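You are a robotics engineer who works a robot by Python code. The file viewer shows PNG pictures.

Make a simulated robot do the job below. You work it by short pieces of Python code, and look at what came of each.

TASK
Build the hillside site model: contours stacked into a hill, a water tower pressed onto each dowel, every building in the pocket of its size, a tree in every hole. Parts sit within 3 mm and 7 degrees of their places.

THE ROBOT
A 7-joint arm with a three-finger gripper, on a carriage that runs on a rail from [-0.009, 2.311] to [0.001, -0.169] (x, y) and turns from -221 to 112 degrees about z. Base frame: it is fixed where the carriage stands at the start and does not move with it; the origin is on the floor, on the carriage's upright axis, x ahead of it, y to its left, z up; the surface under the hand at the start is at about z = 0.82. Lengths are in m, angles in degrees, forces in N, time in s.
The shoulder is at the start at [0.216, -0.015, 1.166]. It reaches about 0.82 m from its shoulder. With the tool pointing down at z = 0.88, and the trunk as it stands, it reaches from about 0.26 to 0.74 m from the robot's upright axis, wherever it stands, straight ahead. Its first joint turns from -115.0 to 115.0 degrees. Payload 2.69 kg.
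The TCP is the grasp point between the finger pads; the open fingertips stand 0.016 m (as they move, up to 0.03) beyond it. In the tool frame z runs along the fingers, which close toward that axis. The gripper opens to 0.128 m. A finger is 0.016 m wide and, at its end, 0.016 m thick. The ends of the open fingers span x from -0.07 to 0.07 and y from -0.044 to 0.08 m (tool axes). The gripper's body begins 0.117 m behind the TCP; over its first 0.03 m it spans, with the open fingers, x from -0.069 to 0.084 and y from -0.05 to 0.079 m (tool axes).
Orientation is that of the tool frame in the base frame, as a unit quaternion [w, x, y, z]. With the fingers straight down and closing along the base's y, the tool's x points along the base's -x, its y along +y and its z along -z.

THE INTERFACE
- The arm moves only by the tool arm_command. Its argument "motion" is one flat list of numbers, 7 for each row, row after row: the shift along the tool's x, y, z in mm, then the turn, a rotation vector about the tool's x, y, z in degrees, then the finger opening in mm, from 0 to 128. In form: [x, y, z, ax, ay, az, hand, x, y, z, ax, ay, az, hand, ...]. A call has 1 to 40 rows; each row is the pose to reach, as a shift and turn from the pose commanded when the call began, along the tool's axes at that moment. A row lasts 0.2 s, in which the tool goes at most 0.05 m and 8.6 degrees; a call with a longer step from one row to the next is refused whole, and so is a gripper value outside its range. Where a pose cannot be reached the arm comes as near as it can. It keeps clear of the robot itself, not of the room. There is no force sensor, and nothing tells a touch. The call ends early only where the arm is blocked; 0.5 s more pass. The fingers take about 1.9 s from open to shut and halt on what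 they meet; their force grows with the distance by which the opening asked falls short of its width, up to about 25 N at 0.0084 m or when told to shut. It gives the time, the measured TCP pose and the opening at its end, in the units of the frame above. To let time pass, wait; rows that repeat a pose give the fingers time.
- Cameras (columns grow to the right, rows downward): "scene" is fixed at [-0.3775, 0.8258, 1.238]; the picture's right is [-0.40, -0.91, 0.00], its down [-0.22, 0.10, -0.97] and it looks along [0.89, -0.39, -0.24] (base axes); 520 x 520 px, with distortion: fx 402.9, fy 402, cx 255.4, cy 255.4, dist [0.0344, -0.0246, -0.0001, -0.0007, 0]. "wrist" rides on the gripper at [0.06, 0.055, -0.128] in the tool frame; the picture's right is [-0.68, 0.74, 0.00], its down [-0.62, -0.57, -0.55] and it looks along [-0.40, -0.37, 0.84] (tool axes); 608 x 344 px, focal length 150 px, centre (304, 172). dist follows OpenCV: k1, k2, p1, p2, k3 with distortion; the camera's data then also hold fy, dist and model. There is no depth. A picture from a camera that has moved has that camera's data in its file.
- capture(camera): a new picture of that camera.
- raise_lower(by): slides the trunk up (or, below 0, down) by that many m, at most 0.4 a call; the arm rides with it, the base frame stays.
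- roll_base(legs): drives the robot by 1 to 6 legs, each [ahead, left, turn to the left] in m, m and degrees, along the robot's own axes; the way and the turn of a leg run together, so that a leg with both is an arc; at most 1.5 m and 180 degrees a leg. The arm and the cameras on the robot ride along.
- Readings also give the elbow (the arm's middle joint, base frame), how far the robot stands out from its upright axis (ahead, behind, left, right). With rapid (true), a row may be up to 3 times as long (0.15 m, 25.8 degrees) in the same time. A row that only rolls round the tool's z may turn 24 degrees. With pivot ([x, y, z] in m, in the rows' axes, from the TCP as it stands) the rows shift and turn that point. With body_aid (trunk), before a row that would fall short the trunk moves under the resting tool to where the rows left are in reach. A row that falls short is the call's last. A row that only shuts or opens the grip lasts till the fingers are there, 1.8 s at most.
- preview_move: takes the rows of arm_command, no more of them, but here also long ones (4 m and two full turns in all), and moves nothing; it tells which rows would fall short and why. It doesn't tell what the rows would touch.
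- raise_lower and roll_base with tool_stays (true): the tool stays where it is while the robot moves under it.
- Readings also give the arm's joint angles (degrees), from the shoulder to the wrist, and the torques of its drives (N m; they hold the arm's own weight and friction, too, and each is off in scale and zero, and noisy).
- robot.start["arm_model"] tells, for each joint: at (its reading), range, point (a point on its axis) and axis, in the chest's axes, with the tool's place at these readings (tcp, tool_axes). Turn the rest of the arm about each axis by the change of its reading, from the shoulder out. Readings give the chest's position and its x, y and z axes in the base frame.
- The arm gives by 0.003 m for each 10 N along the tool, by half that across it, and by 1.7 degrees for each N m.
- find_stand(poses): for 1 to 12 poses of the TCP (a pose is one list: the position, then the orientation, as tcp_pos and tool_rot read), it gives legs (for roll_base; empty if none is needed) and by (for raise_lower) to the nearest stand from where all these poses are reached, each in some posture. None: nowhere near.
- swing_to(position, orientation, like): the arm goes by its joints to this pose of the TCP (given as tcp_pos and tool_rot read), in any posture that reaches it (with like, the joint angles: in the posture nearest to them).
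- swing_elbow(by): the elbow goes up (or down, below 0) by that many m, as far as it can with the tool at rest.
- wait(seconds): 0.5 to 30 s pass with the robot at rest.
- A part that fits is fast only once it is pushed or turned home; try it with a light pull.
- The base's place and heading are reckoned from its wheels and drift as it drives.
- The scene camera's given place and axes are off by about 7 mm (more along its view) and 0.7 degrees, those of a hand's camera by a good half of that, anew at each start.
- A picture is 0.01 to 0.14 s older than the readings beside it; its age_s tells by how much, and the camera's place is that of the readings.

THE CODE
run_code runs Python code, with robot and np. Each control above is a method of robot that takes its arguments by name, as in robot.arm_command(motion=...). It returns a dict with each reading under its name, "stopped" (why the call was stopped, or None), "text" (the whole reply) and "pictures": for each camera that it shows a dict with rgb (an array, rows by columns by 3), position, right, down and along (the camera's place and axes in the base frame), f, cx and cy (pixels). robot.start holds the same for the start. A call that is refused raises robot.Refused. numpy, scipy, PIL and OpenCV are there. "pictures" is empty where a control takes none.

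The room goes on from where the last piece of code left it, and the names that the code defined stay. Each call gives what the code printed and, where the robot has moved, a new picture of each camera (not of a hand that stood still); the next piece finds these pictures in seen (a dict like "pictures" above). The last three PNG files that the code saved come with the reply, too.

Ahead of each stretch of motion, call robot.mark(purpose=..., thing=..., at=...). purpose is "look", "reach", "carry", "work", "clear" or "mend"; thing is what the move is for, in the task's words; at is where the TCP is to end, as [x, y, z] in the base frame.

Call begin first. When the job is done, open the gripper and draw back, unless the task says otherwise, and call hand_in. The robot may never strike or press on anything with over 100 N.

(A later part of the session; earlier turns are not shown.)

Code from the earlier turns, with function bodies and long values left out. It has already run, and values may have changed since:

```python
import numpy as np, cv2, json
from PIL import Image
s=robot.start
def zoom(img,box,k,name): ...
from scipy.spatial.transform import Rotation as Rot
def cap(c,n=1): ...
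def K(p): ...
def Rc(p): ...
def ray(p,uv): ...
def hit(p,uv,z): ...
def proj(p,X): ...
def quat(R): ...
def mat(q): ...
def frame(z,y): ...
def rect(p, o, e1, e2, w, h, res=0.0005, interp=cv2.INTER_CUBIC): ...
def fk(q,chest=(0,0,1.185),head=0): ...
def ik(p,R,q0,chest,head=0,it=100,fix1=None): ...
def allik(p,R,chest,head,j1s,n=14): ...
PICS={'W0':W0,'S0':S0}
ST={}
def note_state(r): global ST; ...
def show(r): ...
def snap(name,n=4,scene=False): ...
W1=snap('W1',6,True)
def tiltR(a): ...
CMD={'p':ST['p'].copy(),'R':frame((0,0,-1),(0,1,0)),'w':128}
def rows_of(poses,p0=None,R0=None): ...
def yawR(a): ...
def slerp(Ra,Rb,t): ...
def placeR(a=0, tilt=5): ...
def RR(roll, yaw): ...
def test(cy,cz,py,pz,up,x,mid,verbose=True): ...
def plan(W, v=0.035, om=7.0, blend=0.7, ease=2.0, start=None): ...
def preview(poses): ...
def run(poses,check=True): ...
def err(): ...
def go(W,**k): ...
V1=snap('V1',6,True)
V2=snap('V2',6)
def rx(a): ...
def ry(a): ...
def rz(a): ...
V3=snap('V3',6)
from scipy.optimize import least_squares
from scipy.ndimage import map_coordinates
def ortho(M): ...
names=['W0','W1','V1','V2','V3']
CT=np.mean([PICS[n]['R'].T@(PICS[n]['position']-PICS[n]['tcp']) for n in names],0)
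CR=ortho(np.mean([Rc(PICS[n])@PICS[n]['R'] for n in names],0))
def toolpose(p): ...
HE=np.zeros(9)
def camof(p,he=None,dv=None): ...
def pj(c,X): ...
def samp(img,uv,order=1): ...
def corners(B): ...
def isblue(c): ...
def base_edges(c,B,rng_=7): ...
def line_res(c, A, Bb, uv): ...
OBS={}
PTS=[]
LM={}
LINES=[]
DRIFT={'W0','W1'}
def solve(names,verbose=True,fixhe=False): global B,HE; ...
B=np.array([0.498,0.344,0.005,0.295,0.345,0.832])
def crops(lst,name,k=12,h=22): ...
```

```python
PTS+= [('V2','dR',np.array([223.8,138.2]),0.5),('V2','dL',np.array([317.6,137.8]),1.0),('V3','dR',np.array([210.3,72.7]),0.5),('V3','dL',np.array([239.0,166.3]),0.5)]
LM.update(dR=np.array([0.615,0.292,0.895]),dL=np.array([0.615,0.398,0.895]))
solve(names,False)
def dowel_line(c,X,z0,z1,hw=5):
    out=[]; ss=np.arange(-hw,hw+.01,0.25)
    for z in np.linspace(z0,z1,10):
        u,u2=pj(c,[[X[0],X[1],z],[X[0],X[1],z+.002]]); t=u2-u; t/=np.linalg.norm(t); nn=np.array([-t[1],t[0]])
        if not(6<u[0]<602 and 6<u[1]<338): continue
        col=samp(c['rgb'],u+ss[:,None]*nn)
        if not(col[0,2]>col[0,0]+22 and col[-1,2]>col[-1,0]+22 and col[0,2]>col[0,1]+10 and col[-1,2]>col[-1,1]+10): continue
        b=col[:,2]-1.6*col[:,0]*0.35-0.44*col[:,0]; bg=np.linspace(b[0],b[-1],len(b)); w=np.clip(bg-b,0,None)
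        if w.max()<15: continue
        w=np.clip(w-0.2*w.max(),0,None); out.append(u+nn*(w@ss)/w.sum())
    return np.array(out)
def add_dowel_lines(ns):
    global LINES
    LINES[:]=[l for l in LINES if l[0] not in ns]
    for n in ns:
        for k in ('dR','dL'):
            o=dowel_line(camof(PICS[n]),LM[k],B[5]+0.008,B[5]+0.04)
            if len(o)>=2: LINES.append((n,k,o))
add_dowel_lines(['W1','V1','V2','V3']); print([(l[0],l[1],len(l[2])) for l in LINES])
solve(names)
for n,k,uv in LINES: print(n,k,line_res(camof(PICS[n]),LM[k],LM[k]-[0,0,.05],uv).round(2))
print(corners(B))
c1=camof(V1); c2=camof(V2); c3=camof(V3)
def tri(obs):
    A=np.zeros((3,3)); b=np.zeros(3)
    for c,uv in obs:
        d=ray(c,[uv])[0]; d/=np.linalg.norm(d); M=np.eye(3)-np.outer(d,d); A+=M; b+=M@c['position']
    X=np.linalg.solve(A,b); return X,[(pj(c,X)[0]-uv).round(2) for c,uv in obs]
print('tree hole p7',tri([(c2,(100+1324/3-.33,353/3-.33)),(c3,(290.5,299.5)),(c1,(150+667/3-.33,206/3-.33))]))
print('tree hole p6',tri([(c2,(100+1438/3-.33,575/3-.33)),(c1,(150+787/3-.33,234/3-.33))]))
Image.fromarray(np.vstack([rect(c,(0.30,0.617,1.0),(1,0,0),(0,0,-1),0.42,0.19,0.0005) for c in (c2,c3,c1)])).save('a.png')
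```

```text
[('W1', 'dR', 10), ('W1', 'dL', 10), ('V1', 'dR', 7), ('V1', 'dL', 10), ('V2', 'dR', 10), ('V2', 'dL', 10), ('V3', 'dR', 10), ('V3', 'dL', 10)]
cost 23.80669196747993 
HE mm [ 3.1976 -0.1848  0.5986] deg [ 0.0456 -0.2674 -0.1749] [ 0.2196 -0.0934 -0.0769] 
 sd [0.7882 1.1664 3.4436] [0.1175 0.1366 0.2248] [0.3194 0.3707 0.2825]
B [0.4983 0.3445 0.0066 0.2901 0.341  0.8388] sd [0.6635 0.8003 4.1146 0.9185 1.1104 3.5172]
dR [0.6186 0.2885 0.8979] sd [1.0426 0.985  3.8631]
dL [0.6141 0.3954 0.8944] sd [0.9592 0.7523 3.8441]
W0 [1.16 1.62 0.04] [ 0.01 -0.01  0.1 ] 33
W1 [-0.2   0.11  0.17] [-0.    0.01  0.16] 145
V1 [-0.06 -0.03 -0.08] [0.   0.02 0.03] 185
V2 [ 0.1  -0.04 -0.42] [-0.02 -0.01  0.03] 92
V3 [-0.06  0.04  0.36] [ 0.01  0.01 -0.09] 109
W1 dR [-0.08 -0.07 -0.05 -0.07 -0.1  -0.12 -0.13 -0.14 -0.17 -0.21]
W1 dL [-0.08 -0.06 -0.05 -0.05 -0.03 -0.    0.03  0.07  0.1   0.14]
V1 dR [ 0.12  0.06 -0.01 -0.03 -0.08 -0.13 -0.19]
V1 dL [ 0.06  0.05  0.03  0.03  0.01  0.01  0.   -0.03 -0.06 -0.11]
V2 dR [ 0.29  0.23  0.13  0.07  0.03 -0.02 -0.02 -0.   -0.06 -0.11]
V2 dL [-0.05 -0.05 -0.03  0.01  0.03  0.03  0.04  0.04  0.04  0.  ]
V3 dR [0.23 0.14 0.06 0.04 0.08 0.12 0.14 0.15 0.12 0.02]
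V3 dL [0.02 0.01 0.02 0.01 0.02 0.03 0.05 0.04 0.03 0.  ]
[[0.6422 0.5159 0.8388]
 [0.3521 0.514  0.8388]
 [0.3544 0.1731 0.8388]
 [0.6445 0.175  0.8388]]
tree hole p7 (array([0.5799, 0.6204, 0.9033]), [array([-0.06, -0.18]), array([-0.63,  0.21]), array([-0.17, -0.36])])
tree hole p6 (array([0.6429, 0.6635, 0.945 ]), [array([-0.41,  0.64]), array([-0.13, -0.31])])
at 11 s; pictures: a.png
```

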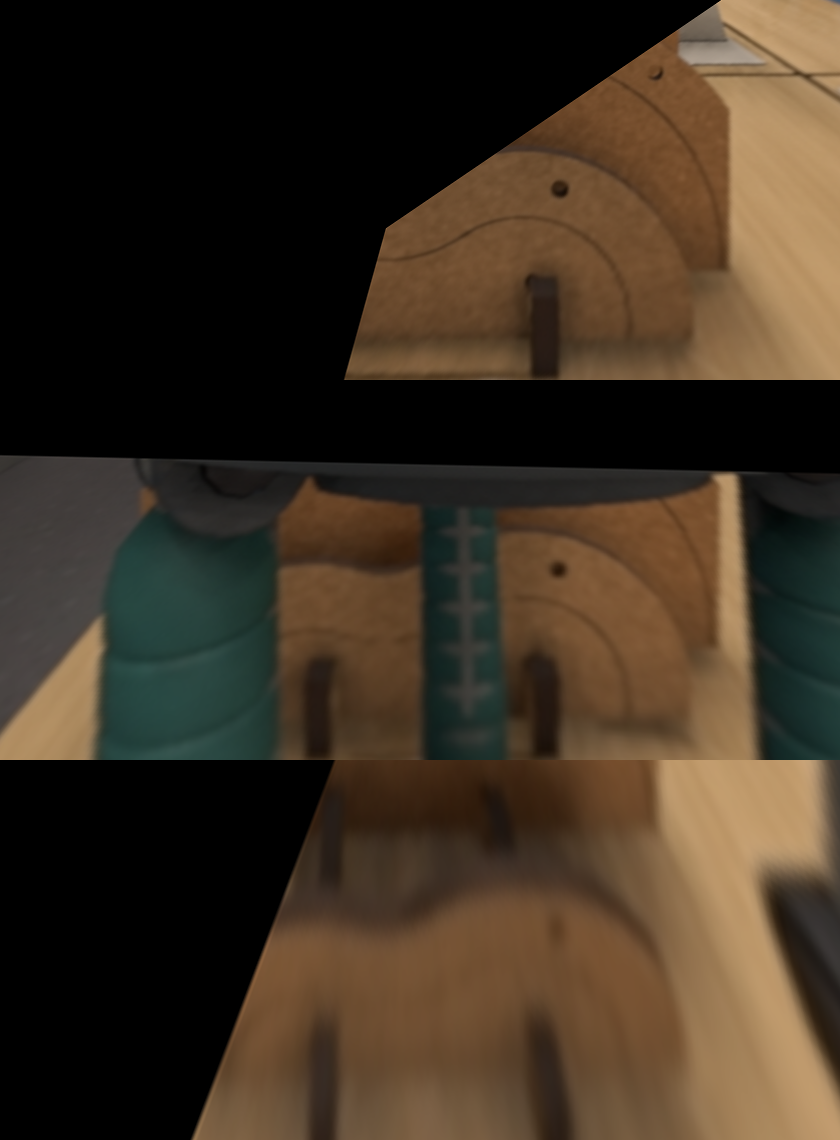

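```python
robot.mark(purpose='reach',thing='largest contour',at=[0.52,0.83,1.15])
go([([0.52,0.48,1.07],rx(-8)@yawR(145),30),([0.52,0.64,1.14],yawR(165),30)],v=0.04)
V4=snap('V4',6)
zoom(V4['rgb'],(50,0,558,300),3,'a.png')
```

```text
t 14.4 stop None tcp [0.5201 0.6401 1.1404] rot [-0.001, 0.991, -0.131, -0.001] w 0.0304 
  q [   1.5  -19.4   16.1  110.7  -16.8   62.4 -163.9] tq [ -0.67   0.01 -12.6   -5.35  -0.02   0.05  -0.02] chest [-0.0024  0.5441  1.2665] xyh [-0.0033, 0.5436, -0.0]
  meas-cmd mm [0.1 0.1 0.4] deg [ 0.13  0.1  -0.06]
at 14 s; pictures: scene, wrist, a.png
```

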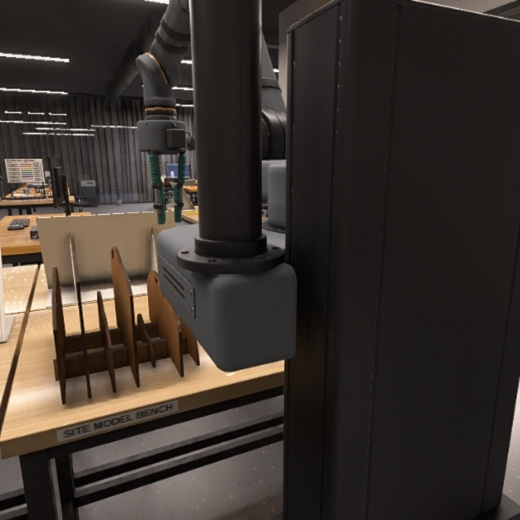

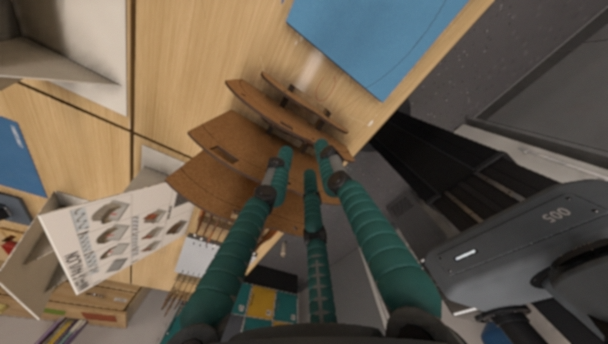

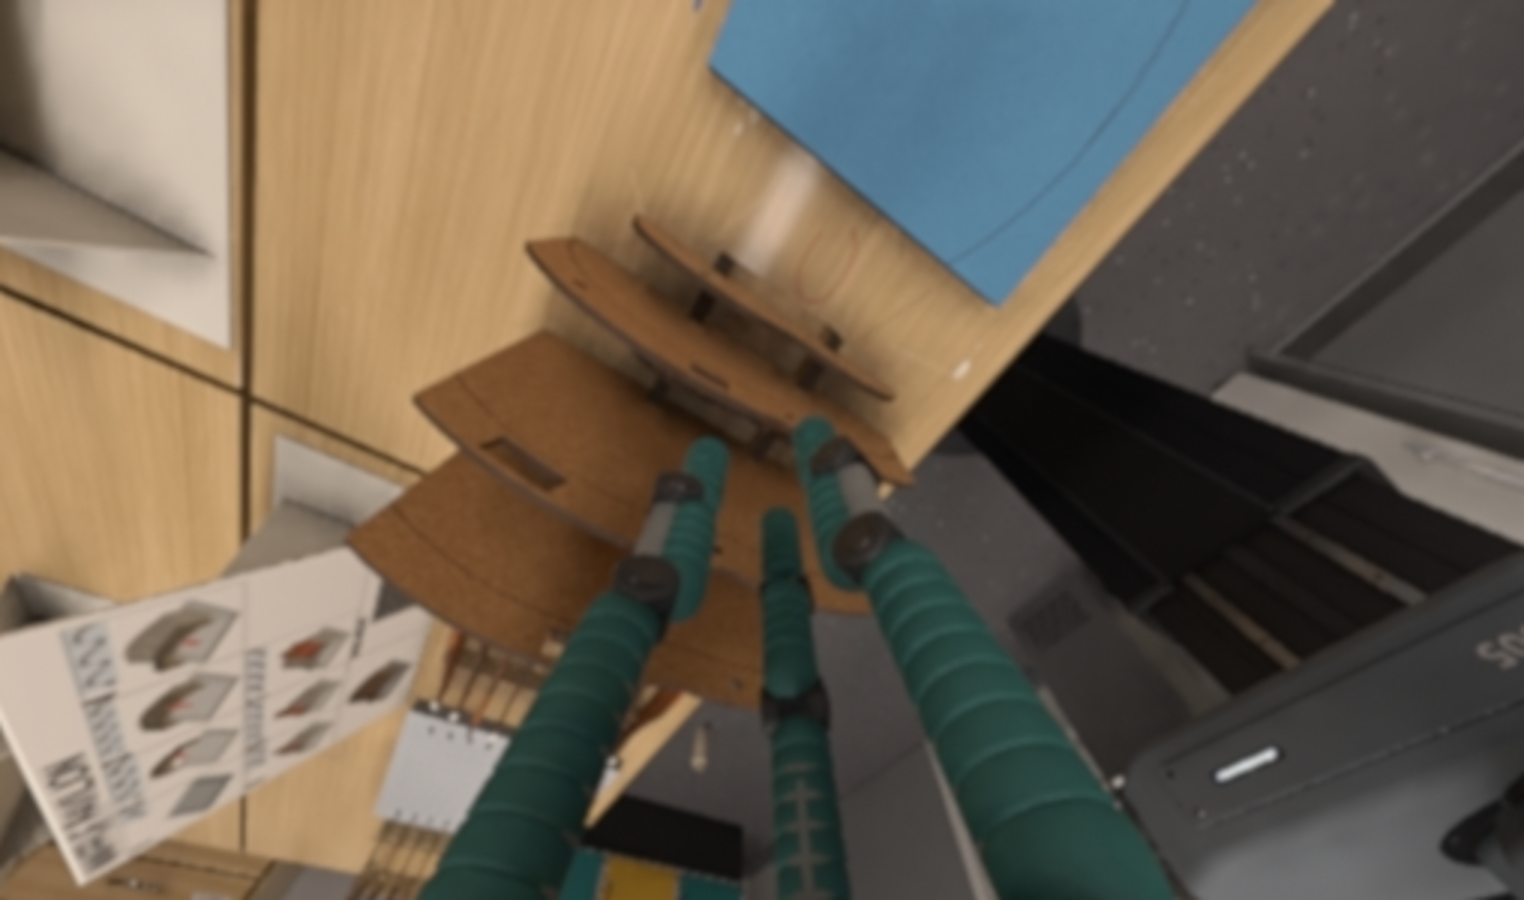

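```python
robot.mark(purpose='reach',thing='largest contour',at=[0.51,0.832,1.135])
go([([0.51,0.832,1.135],yawR(180),30)],v=0.04)
V5=snap('V5',6,True)
zoom(V5['rgb'],(50,0,558,300),3,'a.png')
zoom(PICS['SV5']['rgb'],(20,120,200,420),4,'b.png')
c4=camof(V4)
Image.fromarray(rect(c4,(0.55,1.0,1.15),(1,0,0),(0,0,-1),0.45,0.35,0.0005)).save('c.png')
```

```text
t 16.2 stop None tcp [0.5085 0.8332 1.1354] rot [-0.001, 1.0, 0.002, -0.002] w 0.0304 
  q [ -14.7  -24.6   28.6   91.1  -19.4   71.  -160.4] tq [ -0.8   -0.36 -16.07  -6.31   0.    -0.04  -0.04] chest [-0.0024  0.544   1.2665] xyh [-0.0033, 0.5436, -0.0]
  meas-cmd mm [-1.5  1.2  0.4] deg [0.11 0.23 0.23]
at 16 s; pictures: scene, wrist, a.png, b.png, c.png
```

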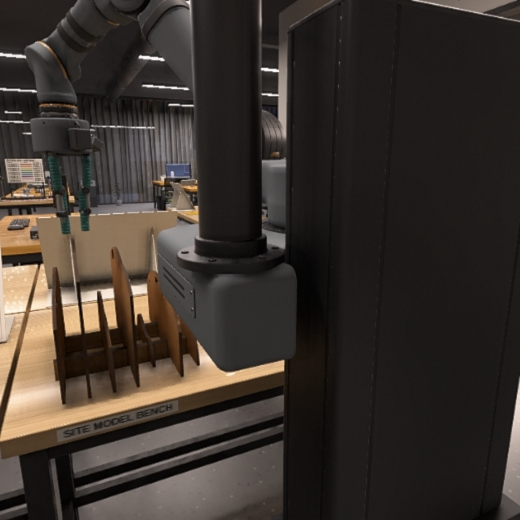

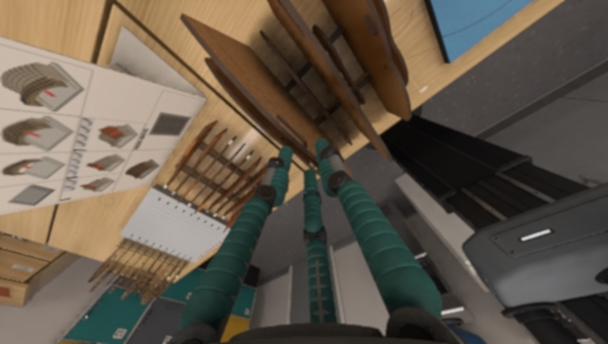

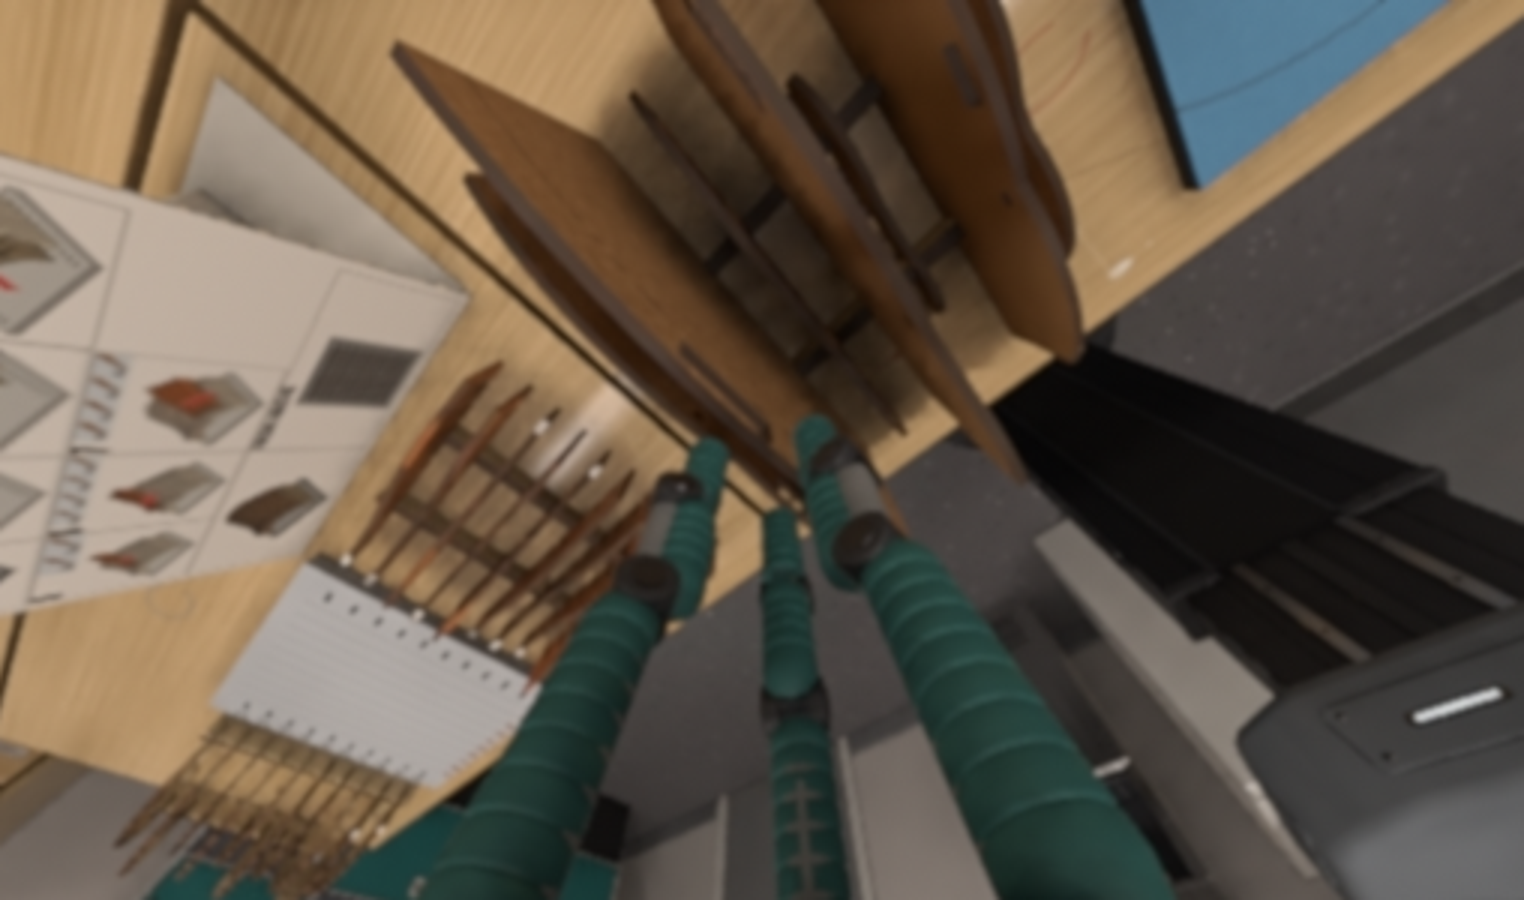

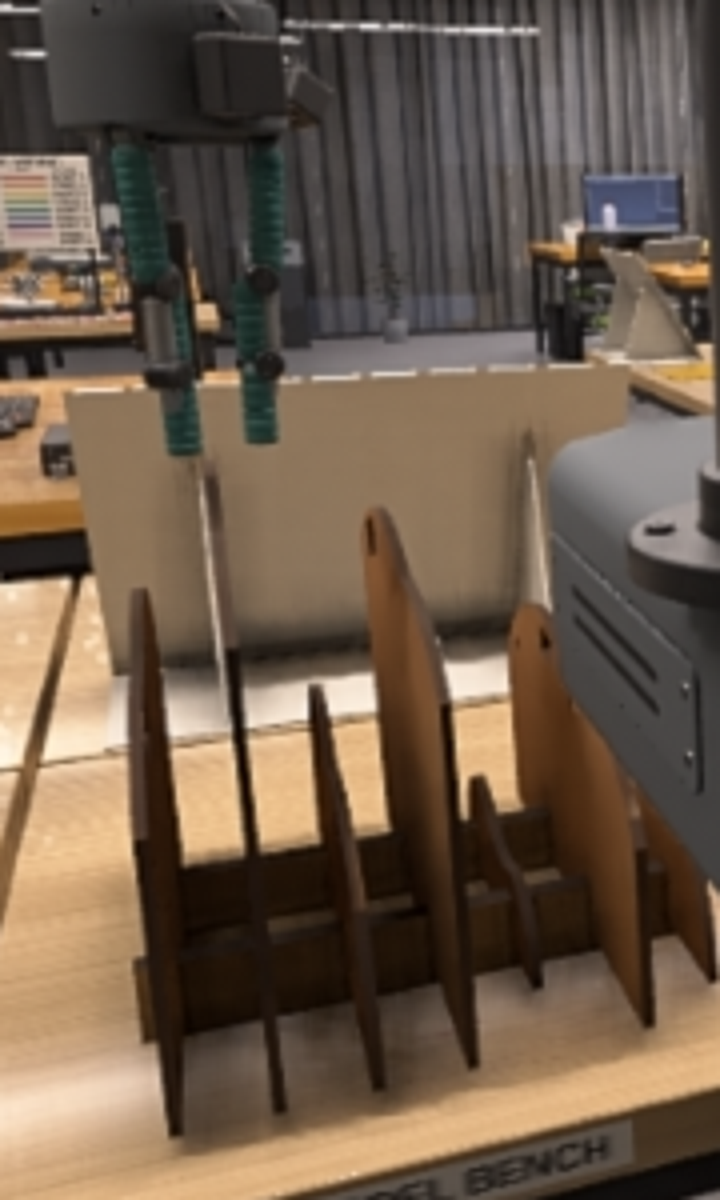

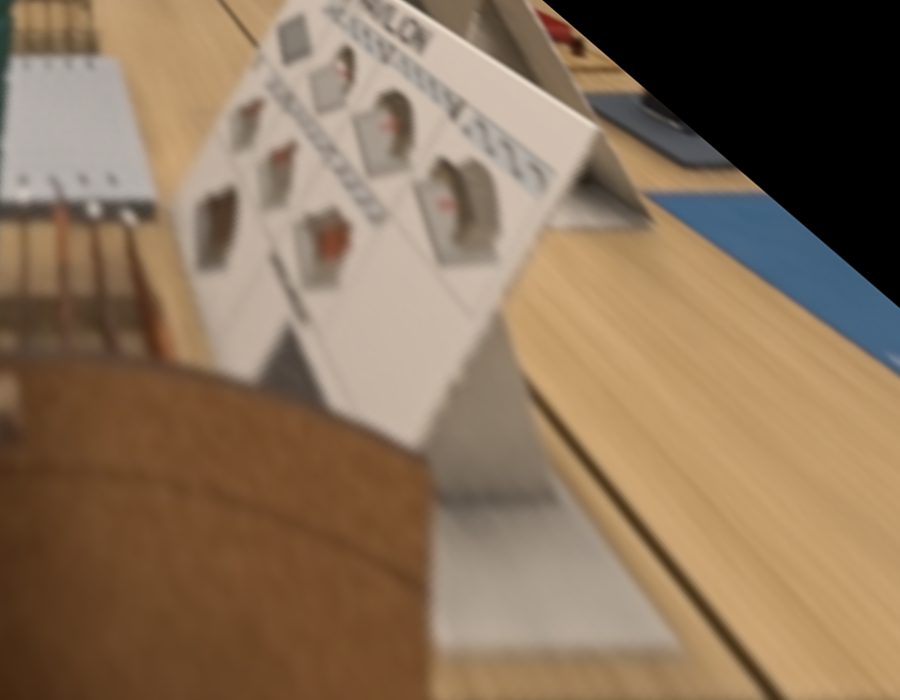

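```python
names=['W0','W1','V1','V2','V3','V4','V5']
for it in range(2):
    for n in names: OBS[n]=base_edges(camof(PICS[n]),B,5)
    solve(names,it==1)
c1,c2,c3,c4,c5=[camof(PICS[n]) for n in ('V1','V2','V3','V4','V5')]
Z=lambda x0,u,v,y0=0,k=3:(x0+(u+.5)/k-.5,y0+(v+.5)/k-.5)
print('p2 far top',tri([(c4,Z(50,347,541)),(c5,Z(50,400,42))]))
print('p4 far top',tri([(c4,Z(50,418,398)),(c1,Z(150,1050,182))]))
print('p6 far top',tri([(c4,Z(50,532,242)),(c2,Z(100,1262,620)),(c1,Z(150,795,277))]))
print('p6 far bot',tri([(c4,Z(50,580,238)),(c2,Z(100,1072,502)),(c1,Z(150,730,268))]))
print('p6 near top',tri([(c4,Z(50,913,484)),(c5,Z(50,1081,355))]))
print('p2 far bot',hit(c5,Z(50,600,139),0.829))
print('p3 bot ends',hit(c5,[Z(50,636,93),Z(50,904,436)],0.829))
Image.fromarray(np.vstack([rect(c,(0.30,0.826,1.11),(1,0,0),(0,0,-1),0.42,0.3,0.0007) for c in (c4,c5)])).save('a.png')
Image.fromarray(np.vstack([rect(c,(0.30,0.744,1.11),(1,0,0),(0,0,-1),0.42,0.3,0.0007) for c in (c4,c1)])).save('b.png')
Image.fromarray(np.hstack([rect(c5,(0.72,0.92,z),(0,-1,0),(-1,0,0),0.34,0.42,0.0005) for z in (0.865,1.06)])).save('c.png')
```

```text
cost 29.63819229845031 
HE mm [ 3.1197 -0.3283 -1.0701] deg [-0.0061 -0.2094 -0.4952] [ 0.1588 -0.195  -0.2306] 
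 sd [0.7586 0.906  2.4913] [0.1044 0.115  0.0984] [0.2988 0.3489 0.261 ]
B [0.4981 0.3455 0.0007 0.2907 0.3416 0.84  ] sd [0.4203 0.5264 2.1709 0.7227 0.9067 2.7377]
dR [0.6183 0.2885 0.8993] sd [0.9588 0.8995 3.174 ]
dL [0.6144 0.3956 0.8957] sd [0.8489 0.5289 3.2118]
W0 [-1.46  0.79 -0.  ] [0.   0.   0.17] 33
W1 [-1.08  0.12  0.11] [-0.01  0.02  0.12] 145
V1 [-0.09  0.06 -0.01] [0.01 0.02 0.02] 185
V2 [ 0.16 -0.06 -0.51] [-0.03 -0.02  0.04] 92
V3 [0.02 0.09 0.35] [ 0.02 -0.   -0.09] 109
V4 [ 0.05  0.02 -0.03] [ 0.01 -0.01  0.03] 83
V5 [-0.1  -0.12  0.13] [-0.05  0.03 -0.02] 40
p2 far top (array([0.6848, 0.8303, 1.0577]), [array([0.65, 0.05]), array([-1.05, -0.95])])
p4 far top (array([0.6752, 0.7326, 1.0383]), [array([0.03, 0.2 ]), array([-0.25,  0.22])])
p6 far top (array([0.6854, 0.6625, 0.9279]), [array([-1.38,  0.56]), array([ 1.46, -0.27]), array([-1.64,  0.57])])
p6 far bot (array([0.6849, 0.6619, 0.8323]), [array([-0.64, -0.06]), array([ 0.44, -0.11]), array([-0.58, -0.01])])
p6 near top (array([0.3533, 0.6627, 0.9324]), [array([-0.02, -0.01]), array([0.02, 0.02])])
p2 far bot [0.6861 0.8304 0.829 ]
p3 bot ends [[0.6841 0.7907 0.829 ]
 [0.3291 0.7946 0.829 ]]
at 16 s; pictures: a.png, b.png, c.png
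```

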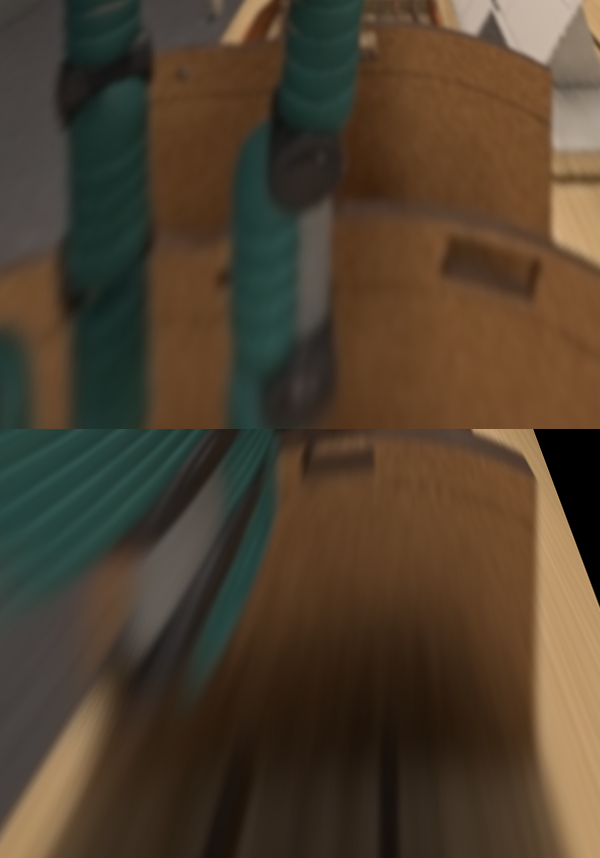

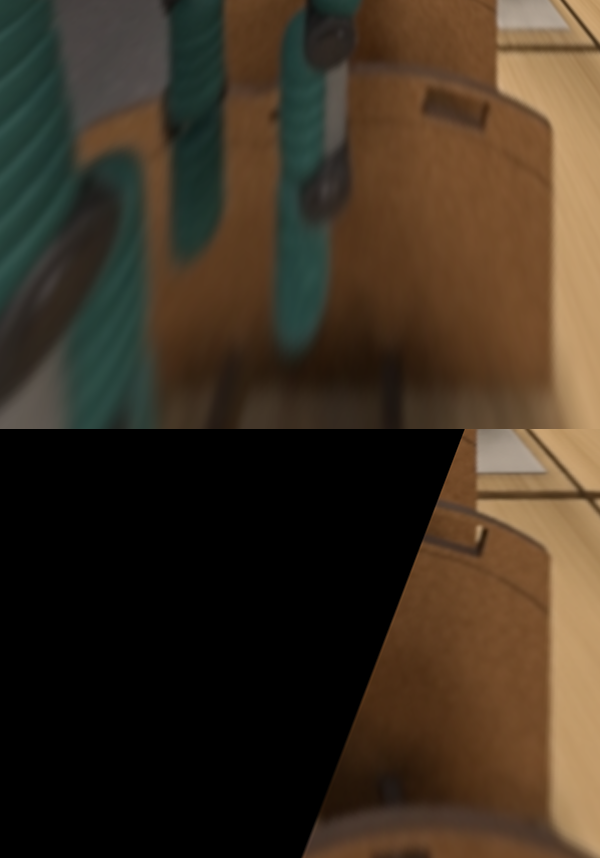

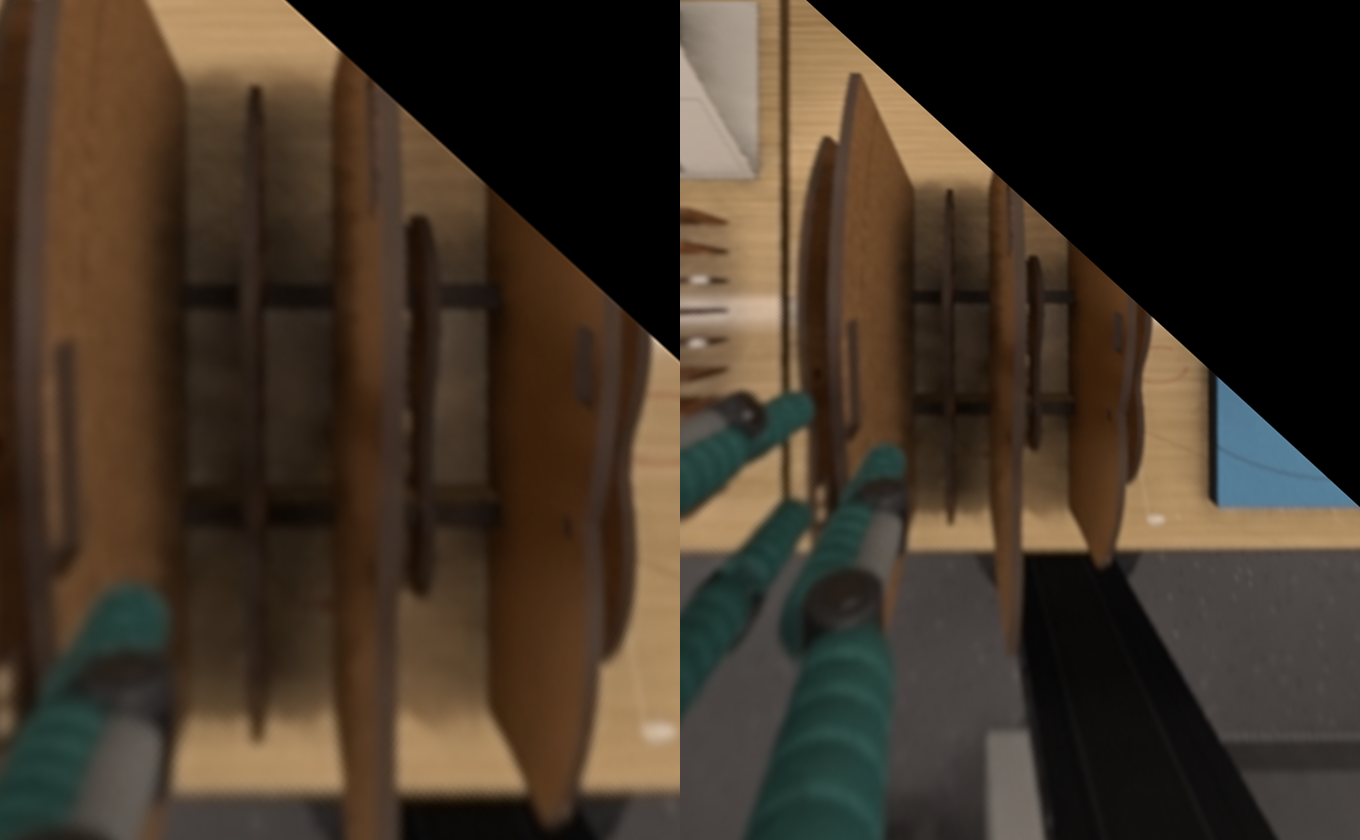

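```python
robot.mark(purpose='reach',thing='largest contour',at=[0.497,0.836,1.070])
go([([0.498,0.838,1.122],yawR(180),30,0.02),([0.498,0.837,1.070],yawR(180),30,0.02)])
G0=snap('G2a',6,True)
zoom(G0['rgb'],(150,0,450,250),4,'a.png')
zoom(PICS['SG2a']['rgb'],(20,150,200,420),4,'b.png')
```

```text
t 17.6 stop None tcp [0.4972 0.838  1.0696] rot [-0.002, 1.0, 0.001, -0.002] w 0.0304 
  q [ -13.9  -27.4   34.    99.4  -14.1   54.3 -153.3] tq [ -1.03  -0.35 -16.37  -5.47   0.04   0.03   0.03] chest [-0.0024  0.5441  1.2665] xyh [-0.0033, 0.5436, -0.0]
  meas-cmd mm [-0.8  1.  -0.4] deg [0.23 0.23 0.11]
at 18 s; pictures: scene, wrist, a.png, b.png
```

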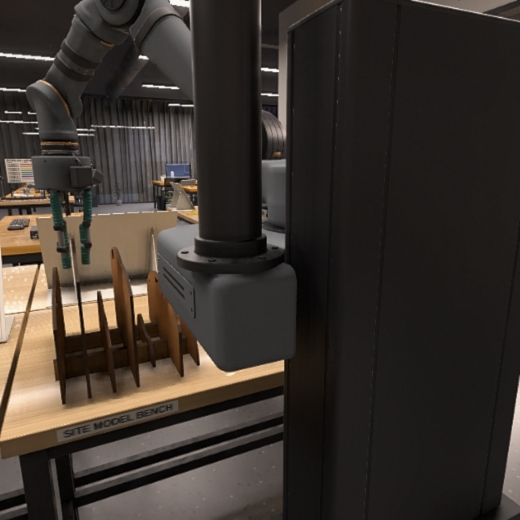

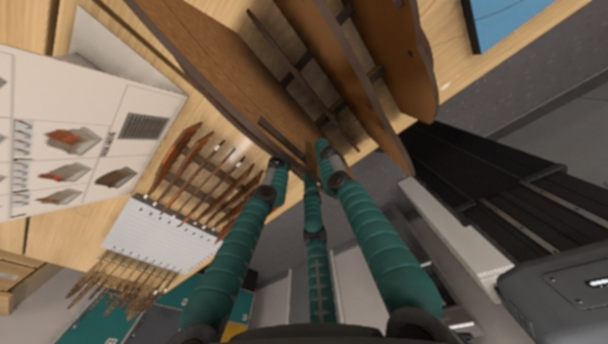

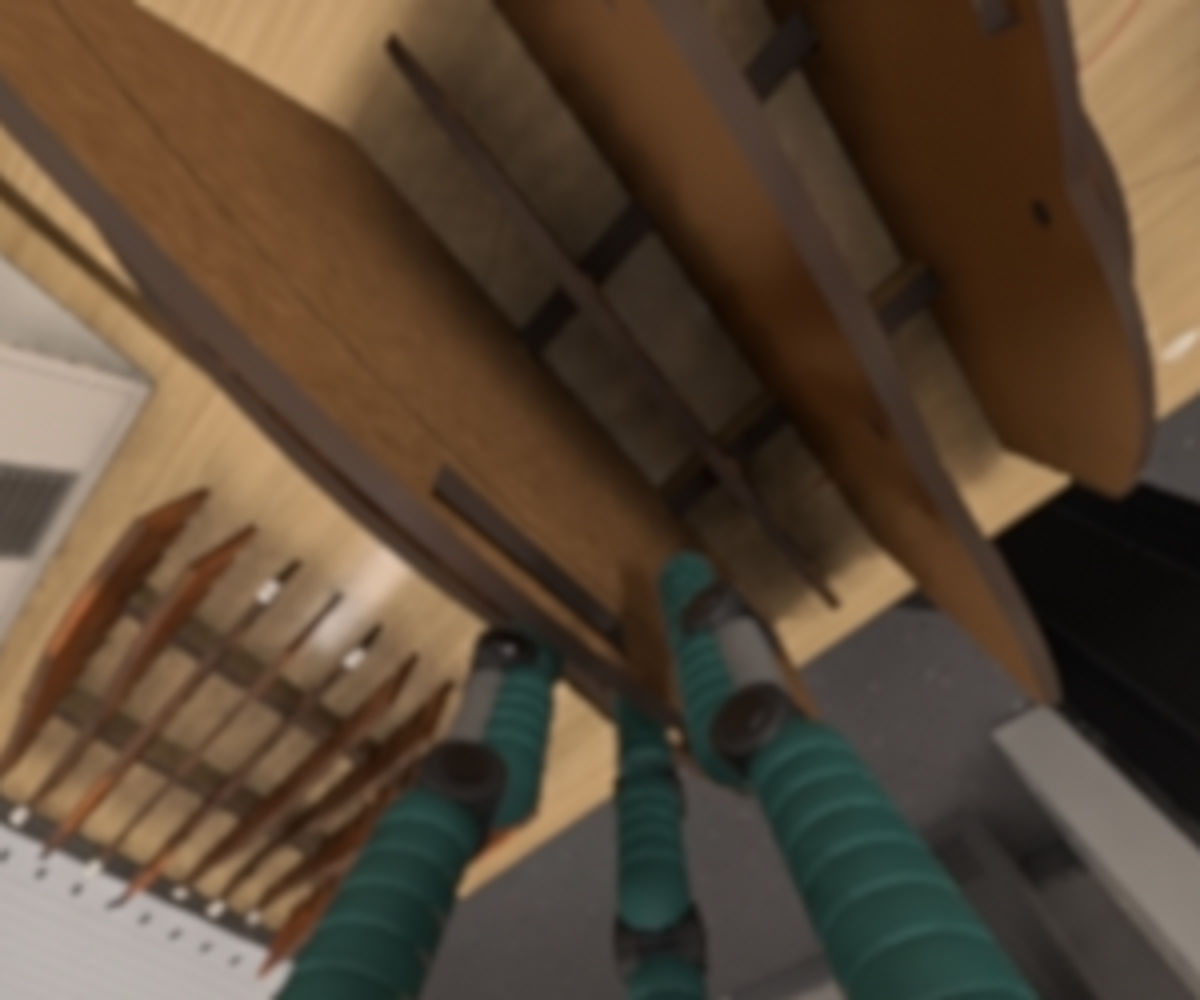

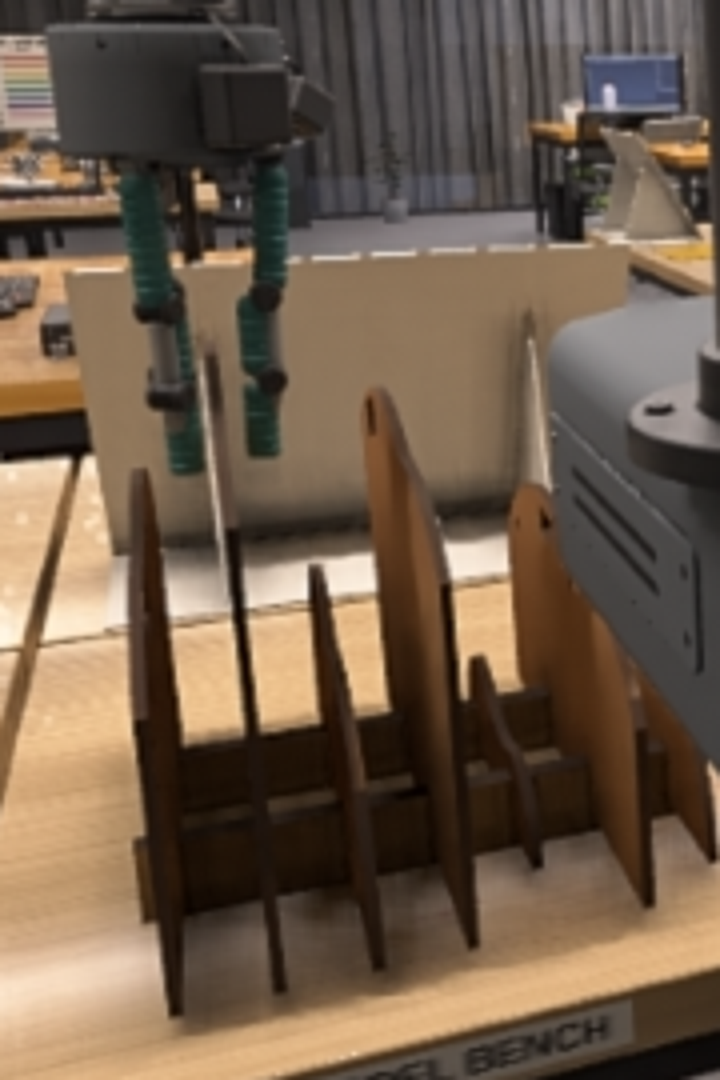

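```python
robot.mark(purpose='reach',thing='largest contour',at=[0.498,0.8355,1.070])
p=np.array([0.498,0.8355,1.070])
run([(p,CMD['R'],20),(p,CMD['R'],0)])
G1=snap('G2b',6,True)
zoom(G1['rgb'],(150,0,450,250),4,'a.png')
zoom(PICS['SG2b']['rgb'],(20,150,200,420),4,'b.png')
```

```text
t 18.7 stop None tcp [0.4982 0.8358 1.069 ] rot [-0.001, 1.0, 0.002, -0.001] w 0.0133 
  q [ -13.7  -27.4   33.9   99.5  -14.1   54.3 -153.5] tq [ -1.82  -0.19 -15.89  -6.17  -0.1    0.08   0.01] chest [-0.0024  0.5441  1.2665] xyh [-0.0033, 0.5436, -0.0]
  meas-cmd mm [ 0.2  0.3 -1. ] deg [0.11 0.11 0.23]
at 19 s; pictures: scene, wrist, a.png, b.png
```

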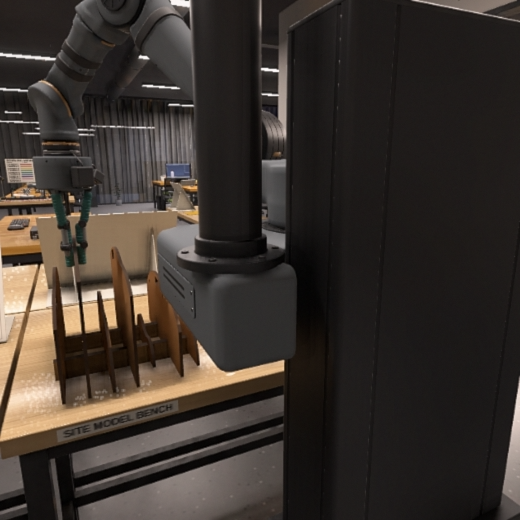

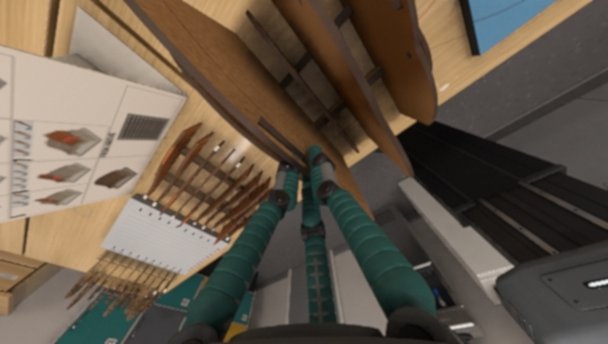

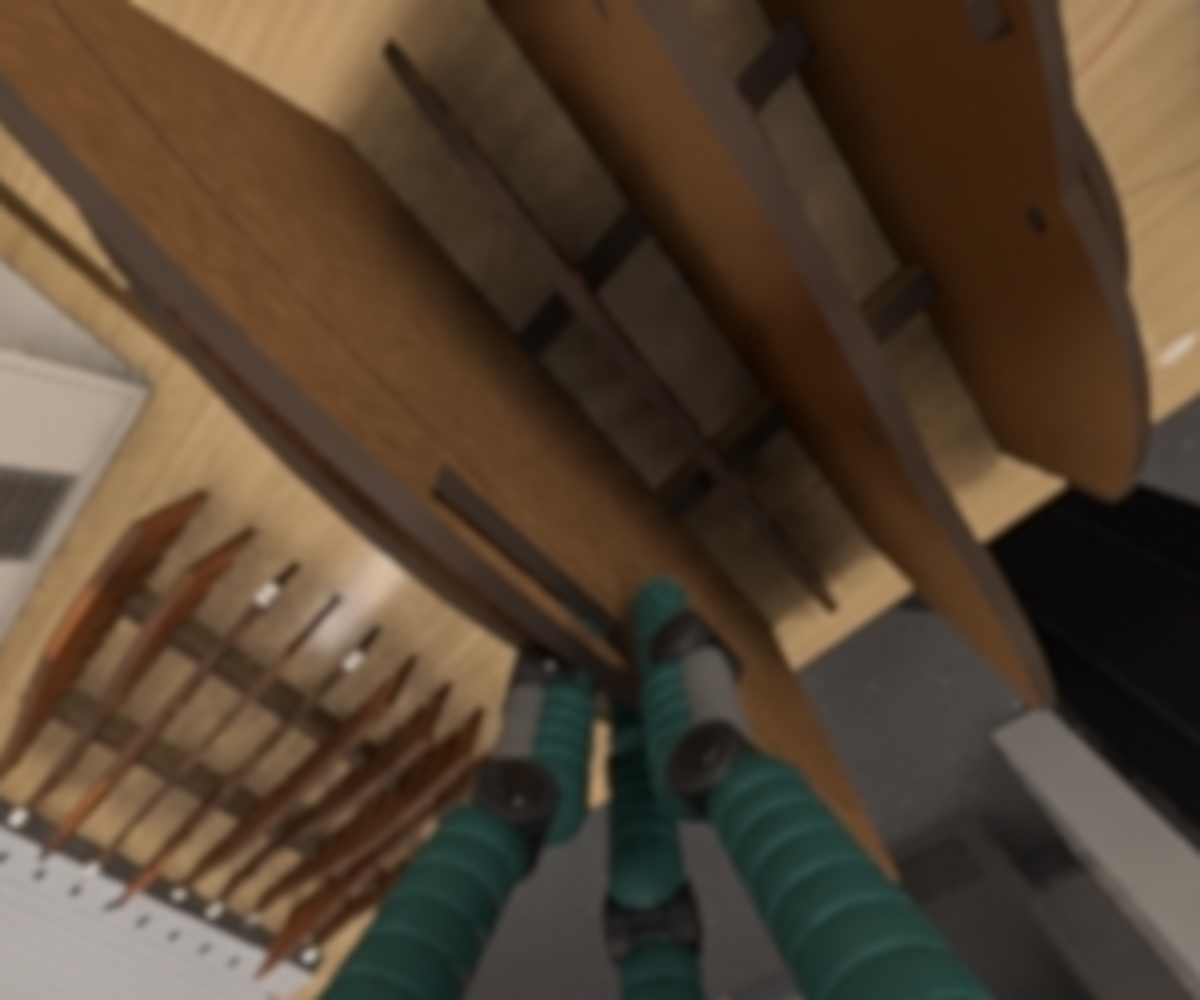

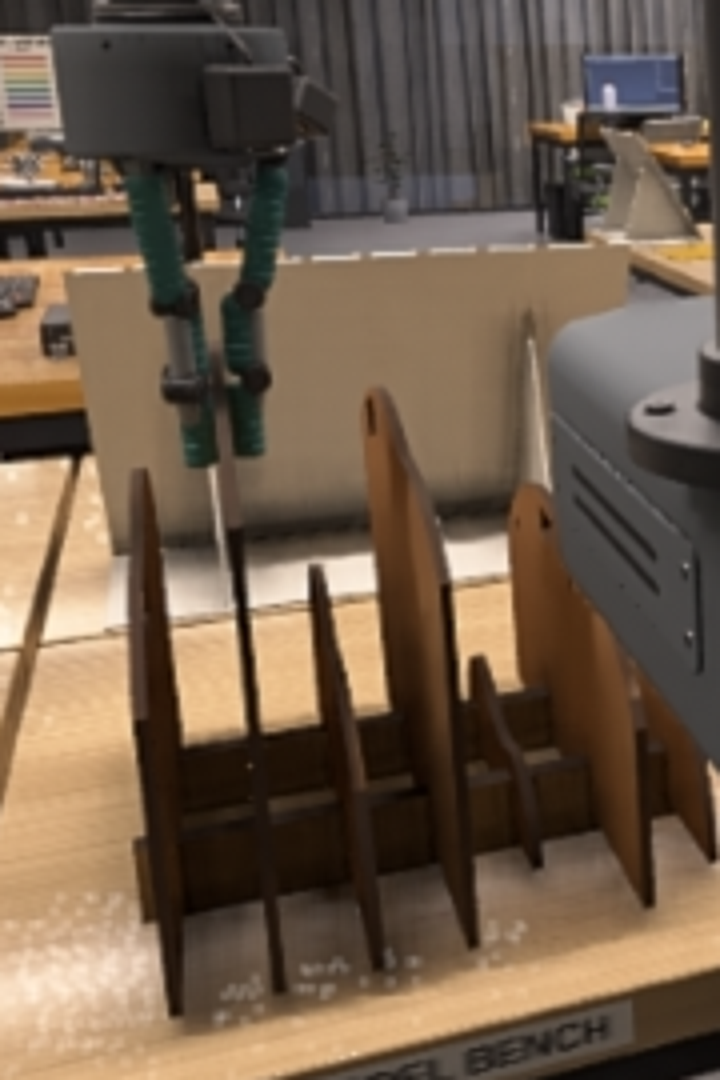

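```python
def plate_pts(x0,x1,L):
    xs=np.linspace(x0,x1,9); zs=np.linspace(-0.015,L,7)
    return np.array([[x,0.005,z] for x in xs for z in zs])
def boxd(P,lo,hi):
    d=np.maximum(np.maximum(np.array(lo)-P,P-np.array(hi)),0); return np.linalg.norm(d,axis=1).min()
RACK={1:(0.875,1.035),2:(0.833,1.09),3:(0.791,0.96),4:(0.749,1.065),5:(0.707,0.895),6:(0.665,0.995),7:(0.623,0.928)}
def clearance(poses,pts,skip=0):
    res={}
    for i,(p,R,w) in enumerate(poses):
        if i<skip: continue
        P=p+pts@R.T; d={}
        for k,(y,zt) in RACK.items(): d['rack%d'%k]=boxd(P,(0.345,y-.003,0.82),(0.686,y+.003,zt))
        d['body']=boxd(P,(-0.2,0.35,ST['chest'][2]-0.24),(0.21,0.74,ST['chest'][2]-0.11))
        m=(P[:,2]>ST['chest'][2]-0.17)
        d['link']=(np.hypot(P[m,0]-0.06,P[m,1]-0.544)-0.23).min() if m.any() else 1
        d['dowel']=boxd(P,(0.61,0.285,0.8),(0.622,0.40,0.898)); d['low']=P[:,2].min()-0.875
        d['board']=boxd(P,(0.78,0.45,0.8),(1.0,0.95,1.12))
        for k,v in d.items():
            if k not in res or v<res[k][0]: res[k]=(round(float(v),3),i)
    return res
del RACK[2]
PP=plate_pts(-0.155,0.19,0.242)
ps=plan([([0.498,0.8365,1.12],RR(0,0),0,0.02),([0.498,0.8365,1.30],RR(0,0),0),([0.498,0.83,1.32],RR(0,-4),0),([0.50,0.77,1.32],RR(0,-80),0)],v=0.035,blend=0.5)
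print(len(ps),clearance(ps,PP),preview(ps))
```

```text
22 {'rack1': (0.04, 5), 'rack3': (0.037, 1), 'rack4': (0.013, 11), 'rack5': (0.121, 1), 'rack6': (0.083, 14), 'rack7': (0.15, 16), 'body': (0.161, 0), 'link': (0.173, 1), 'dowel': (0.269, 21), 'low': (-0.042, 0), 'board': (0.092, 0)} would fall short: row 9, 10, 11 (row 9: joint 7 at its end (1 is at the shoulder); short by 0.03 m and 1.0 degrees; another posture of the arm reaches the last pose; with body_aid the robot looks for a place from which the rows are in reach)
at 19 s; pictures: scene, wrist
```

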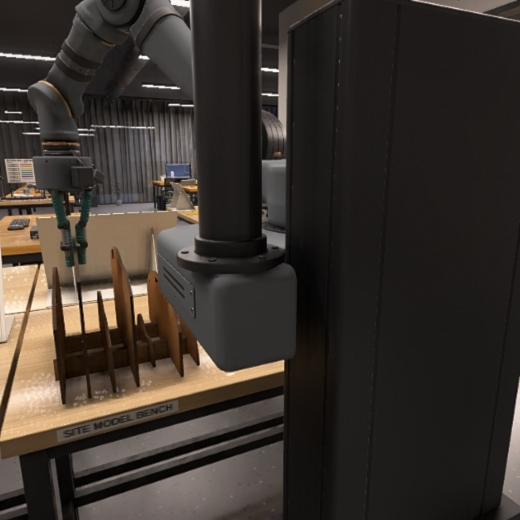

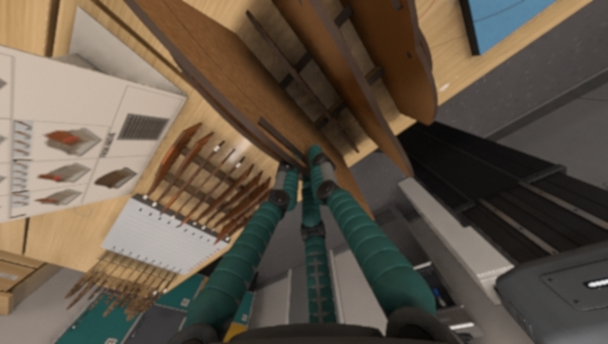

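```python
ps=plan([([0.498,0.8365,1.12],RR(0,0),0,0.02),([0.498,0.8365,1.20],RR(0,0),0),([0.498,0.826,1.27],RR(0,-8),0),([0.498,0.815,1.325],RR(0,-13),0),([0.50,0.77,1.325],RR(0,-80),0)],v=0.035,blend=0.5)
print(len(ps),clearance(ps,PP),preview(ps))
if 'every row' in preview(ps):
    robot.mark(purpose='carry',thing='largest contour',at=[0.50,0.77,1.325])
    run(ps)
    H=snap('H2',6,True)
    zoom(H['rgb'],(100,0,450,250),4,'a.png')
    zoom(PICS['SH2']['rgb'],(0,60,220,280),5,'b.png')
```

```text
20 {'rack1': (0.03, 7), 'rack3': (0.032, 5), 'rack4': (0.017, 9), 'rack5': (0.121, 1), 'rack6': (0.088, 19), 'rack7': (0.155, 19), 'body': (0.161, 0), 'link': (0.173, 1), 'dowel': (0.272, 18), 'low': (-0.042, 0), 'board': (0.092, 2)} every row is in reach
t 22.9 stop None tcp [0.5003 0.77   1.325 ] rot [-0.003, 0.768, -0.641, -0.002] w 0.0133 
  q [ -17.2  -13.8   17.2   62.4  -43.5  124.7 -112.7] tq [ -1.91  -0.18 -13.54  -6.9   -0.19   0.1    0.02] chest [-0.0022  0.5442  1.2665] xyh [-0.0033, 0.5436, -0.0]
  meas-cmd mm [0.3 0.  0. ] deg [ 0.41 -0.05  0.3 ]
at 23 s; pictures: scene, wrist, a.png, b.png
```

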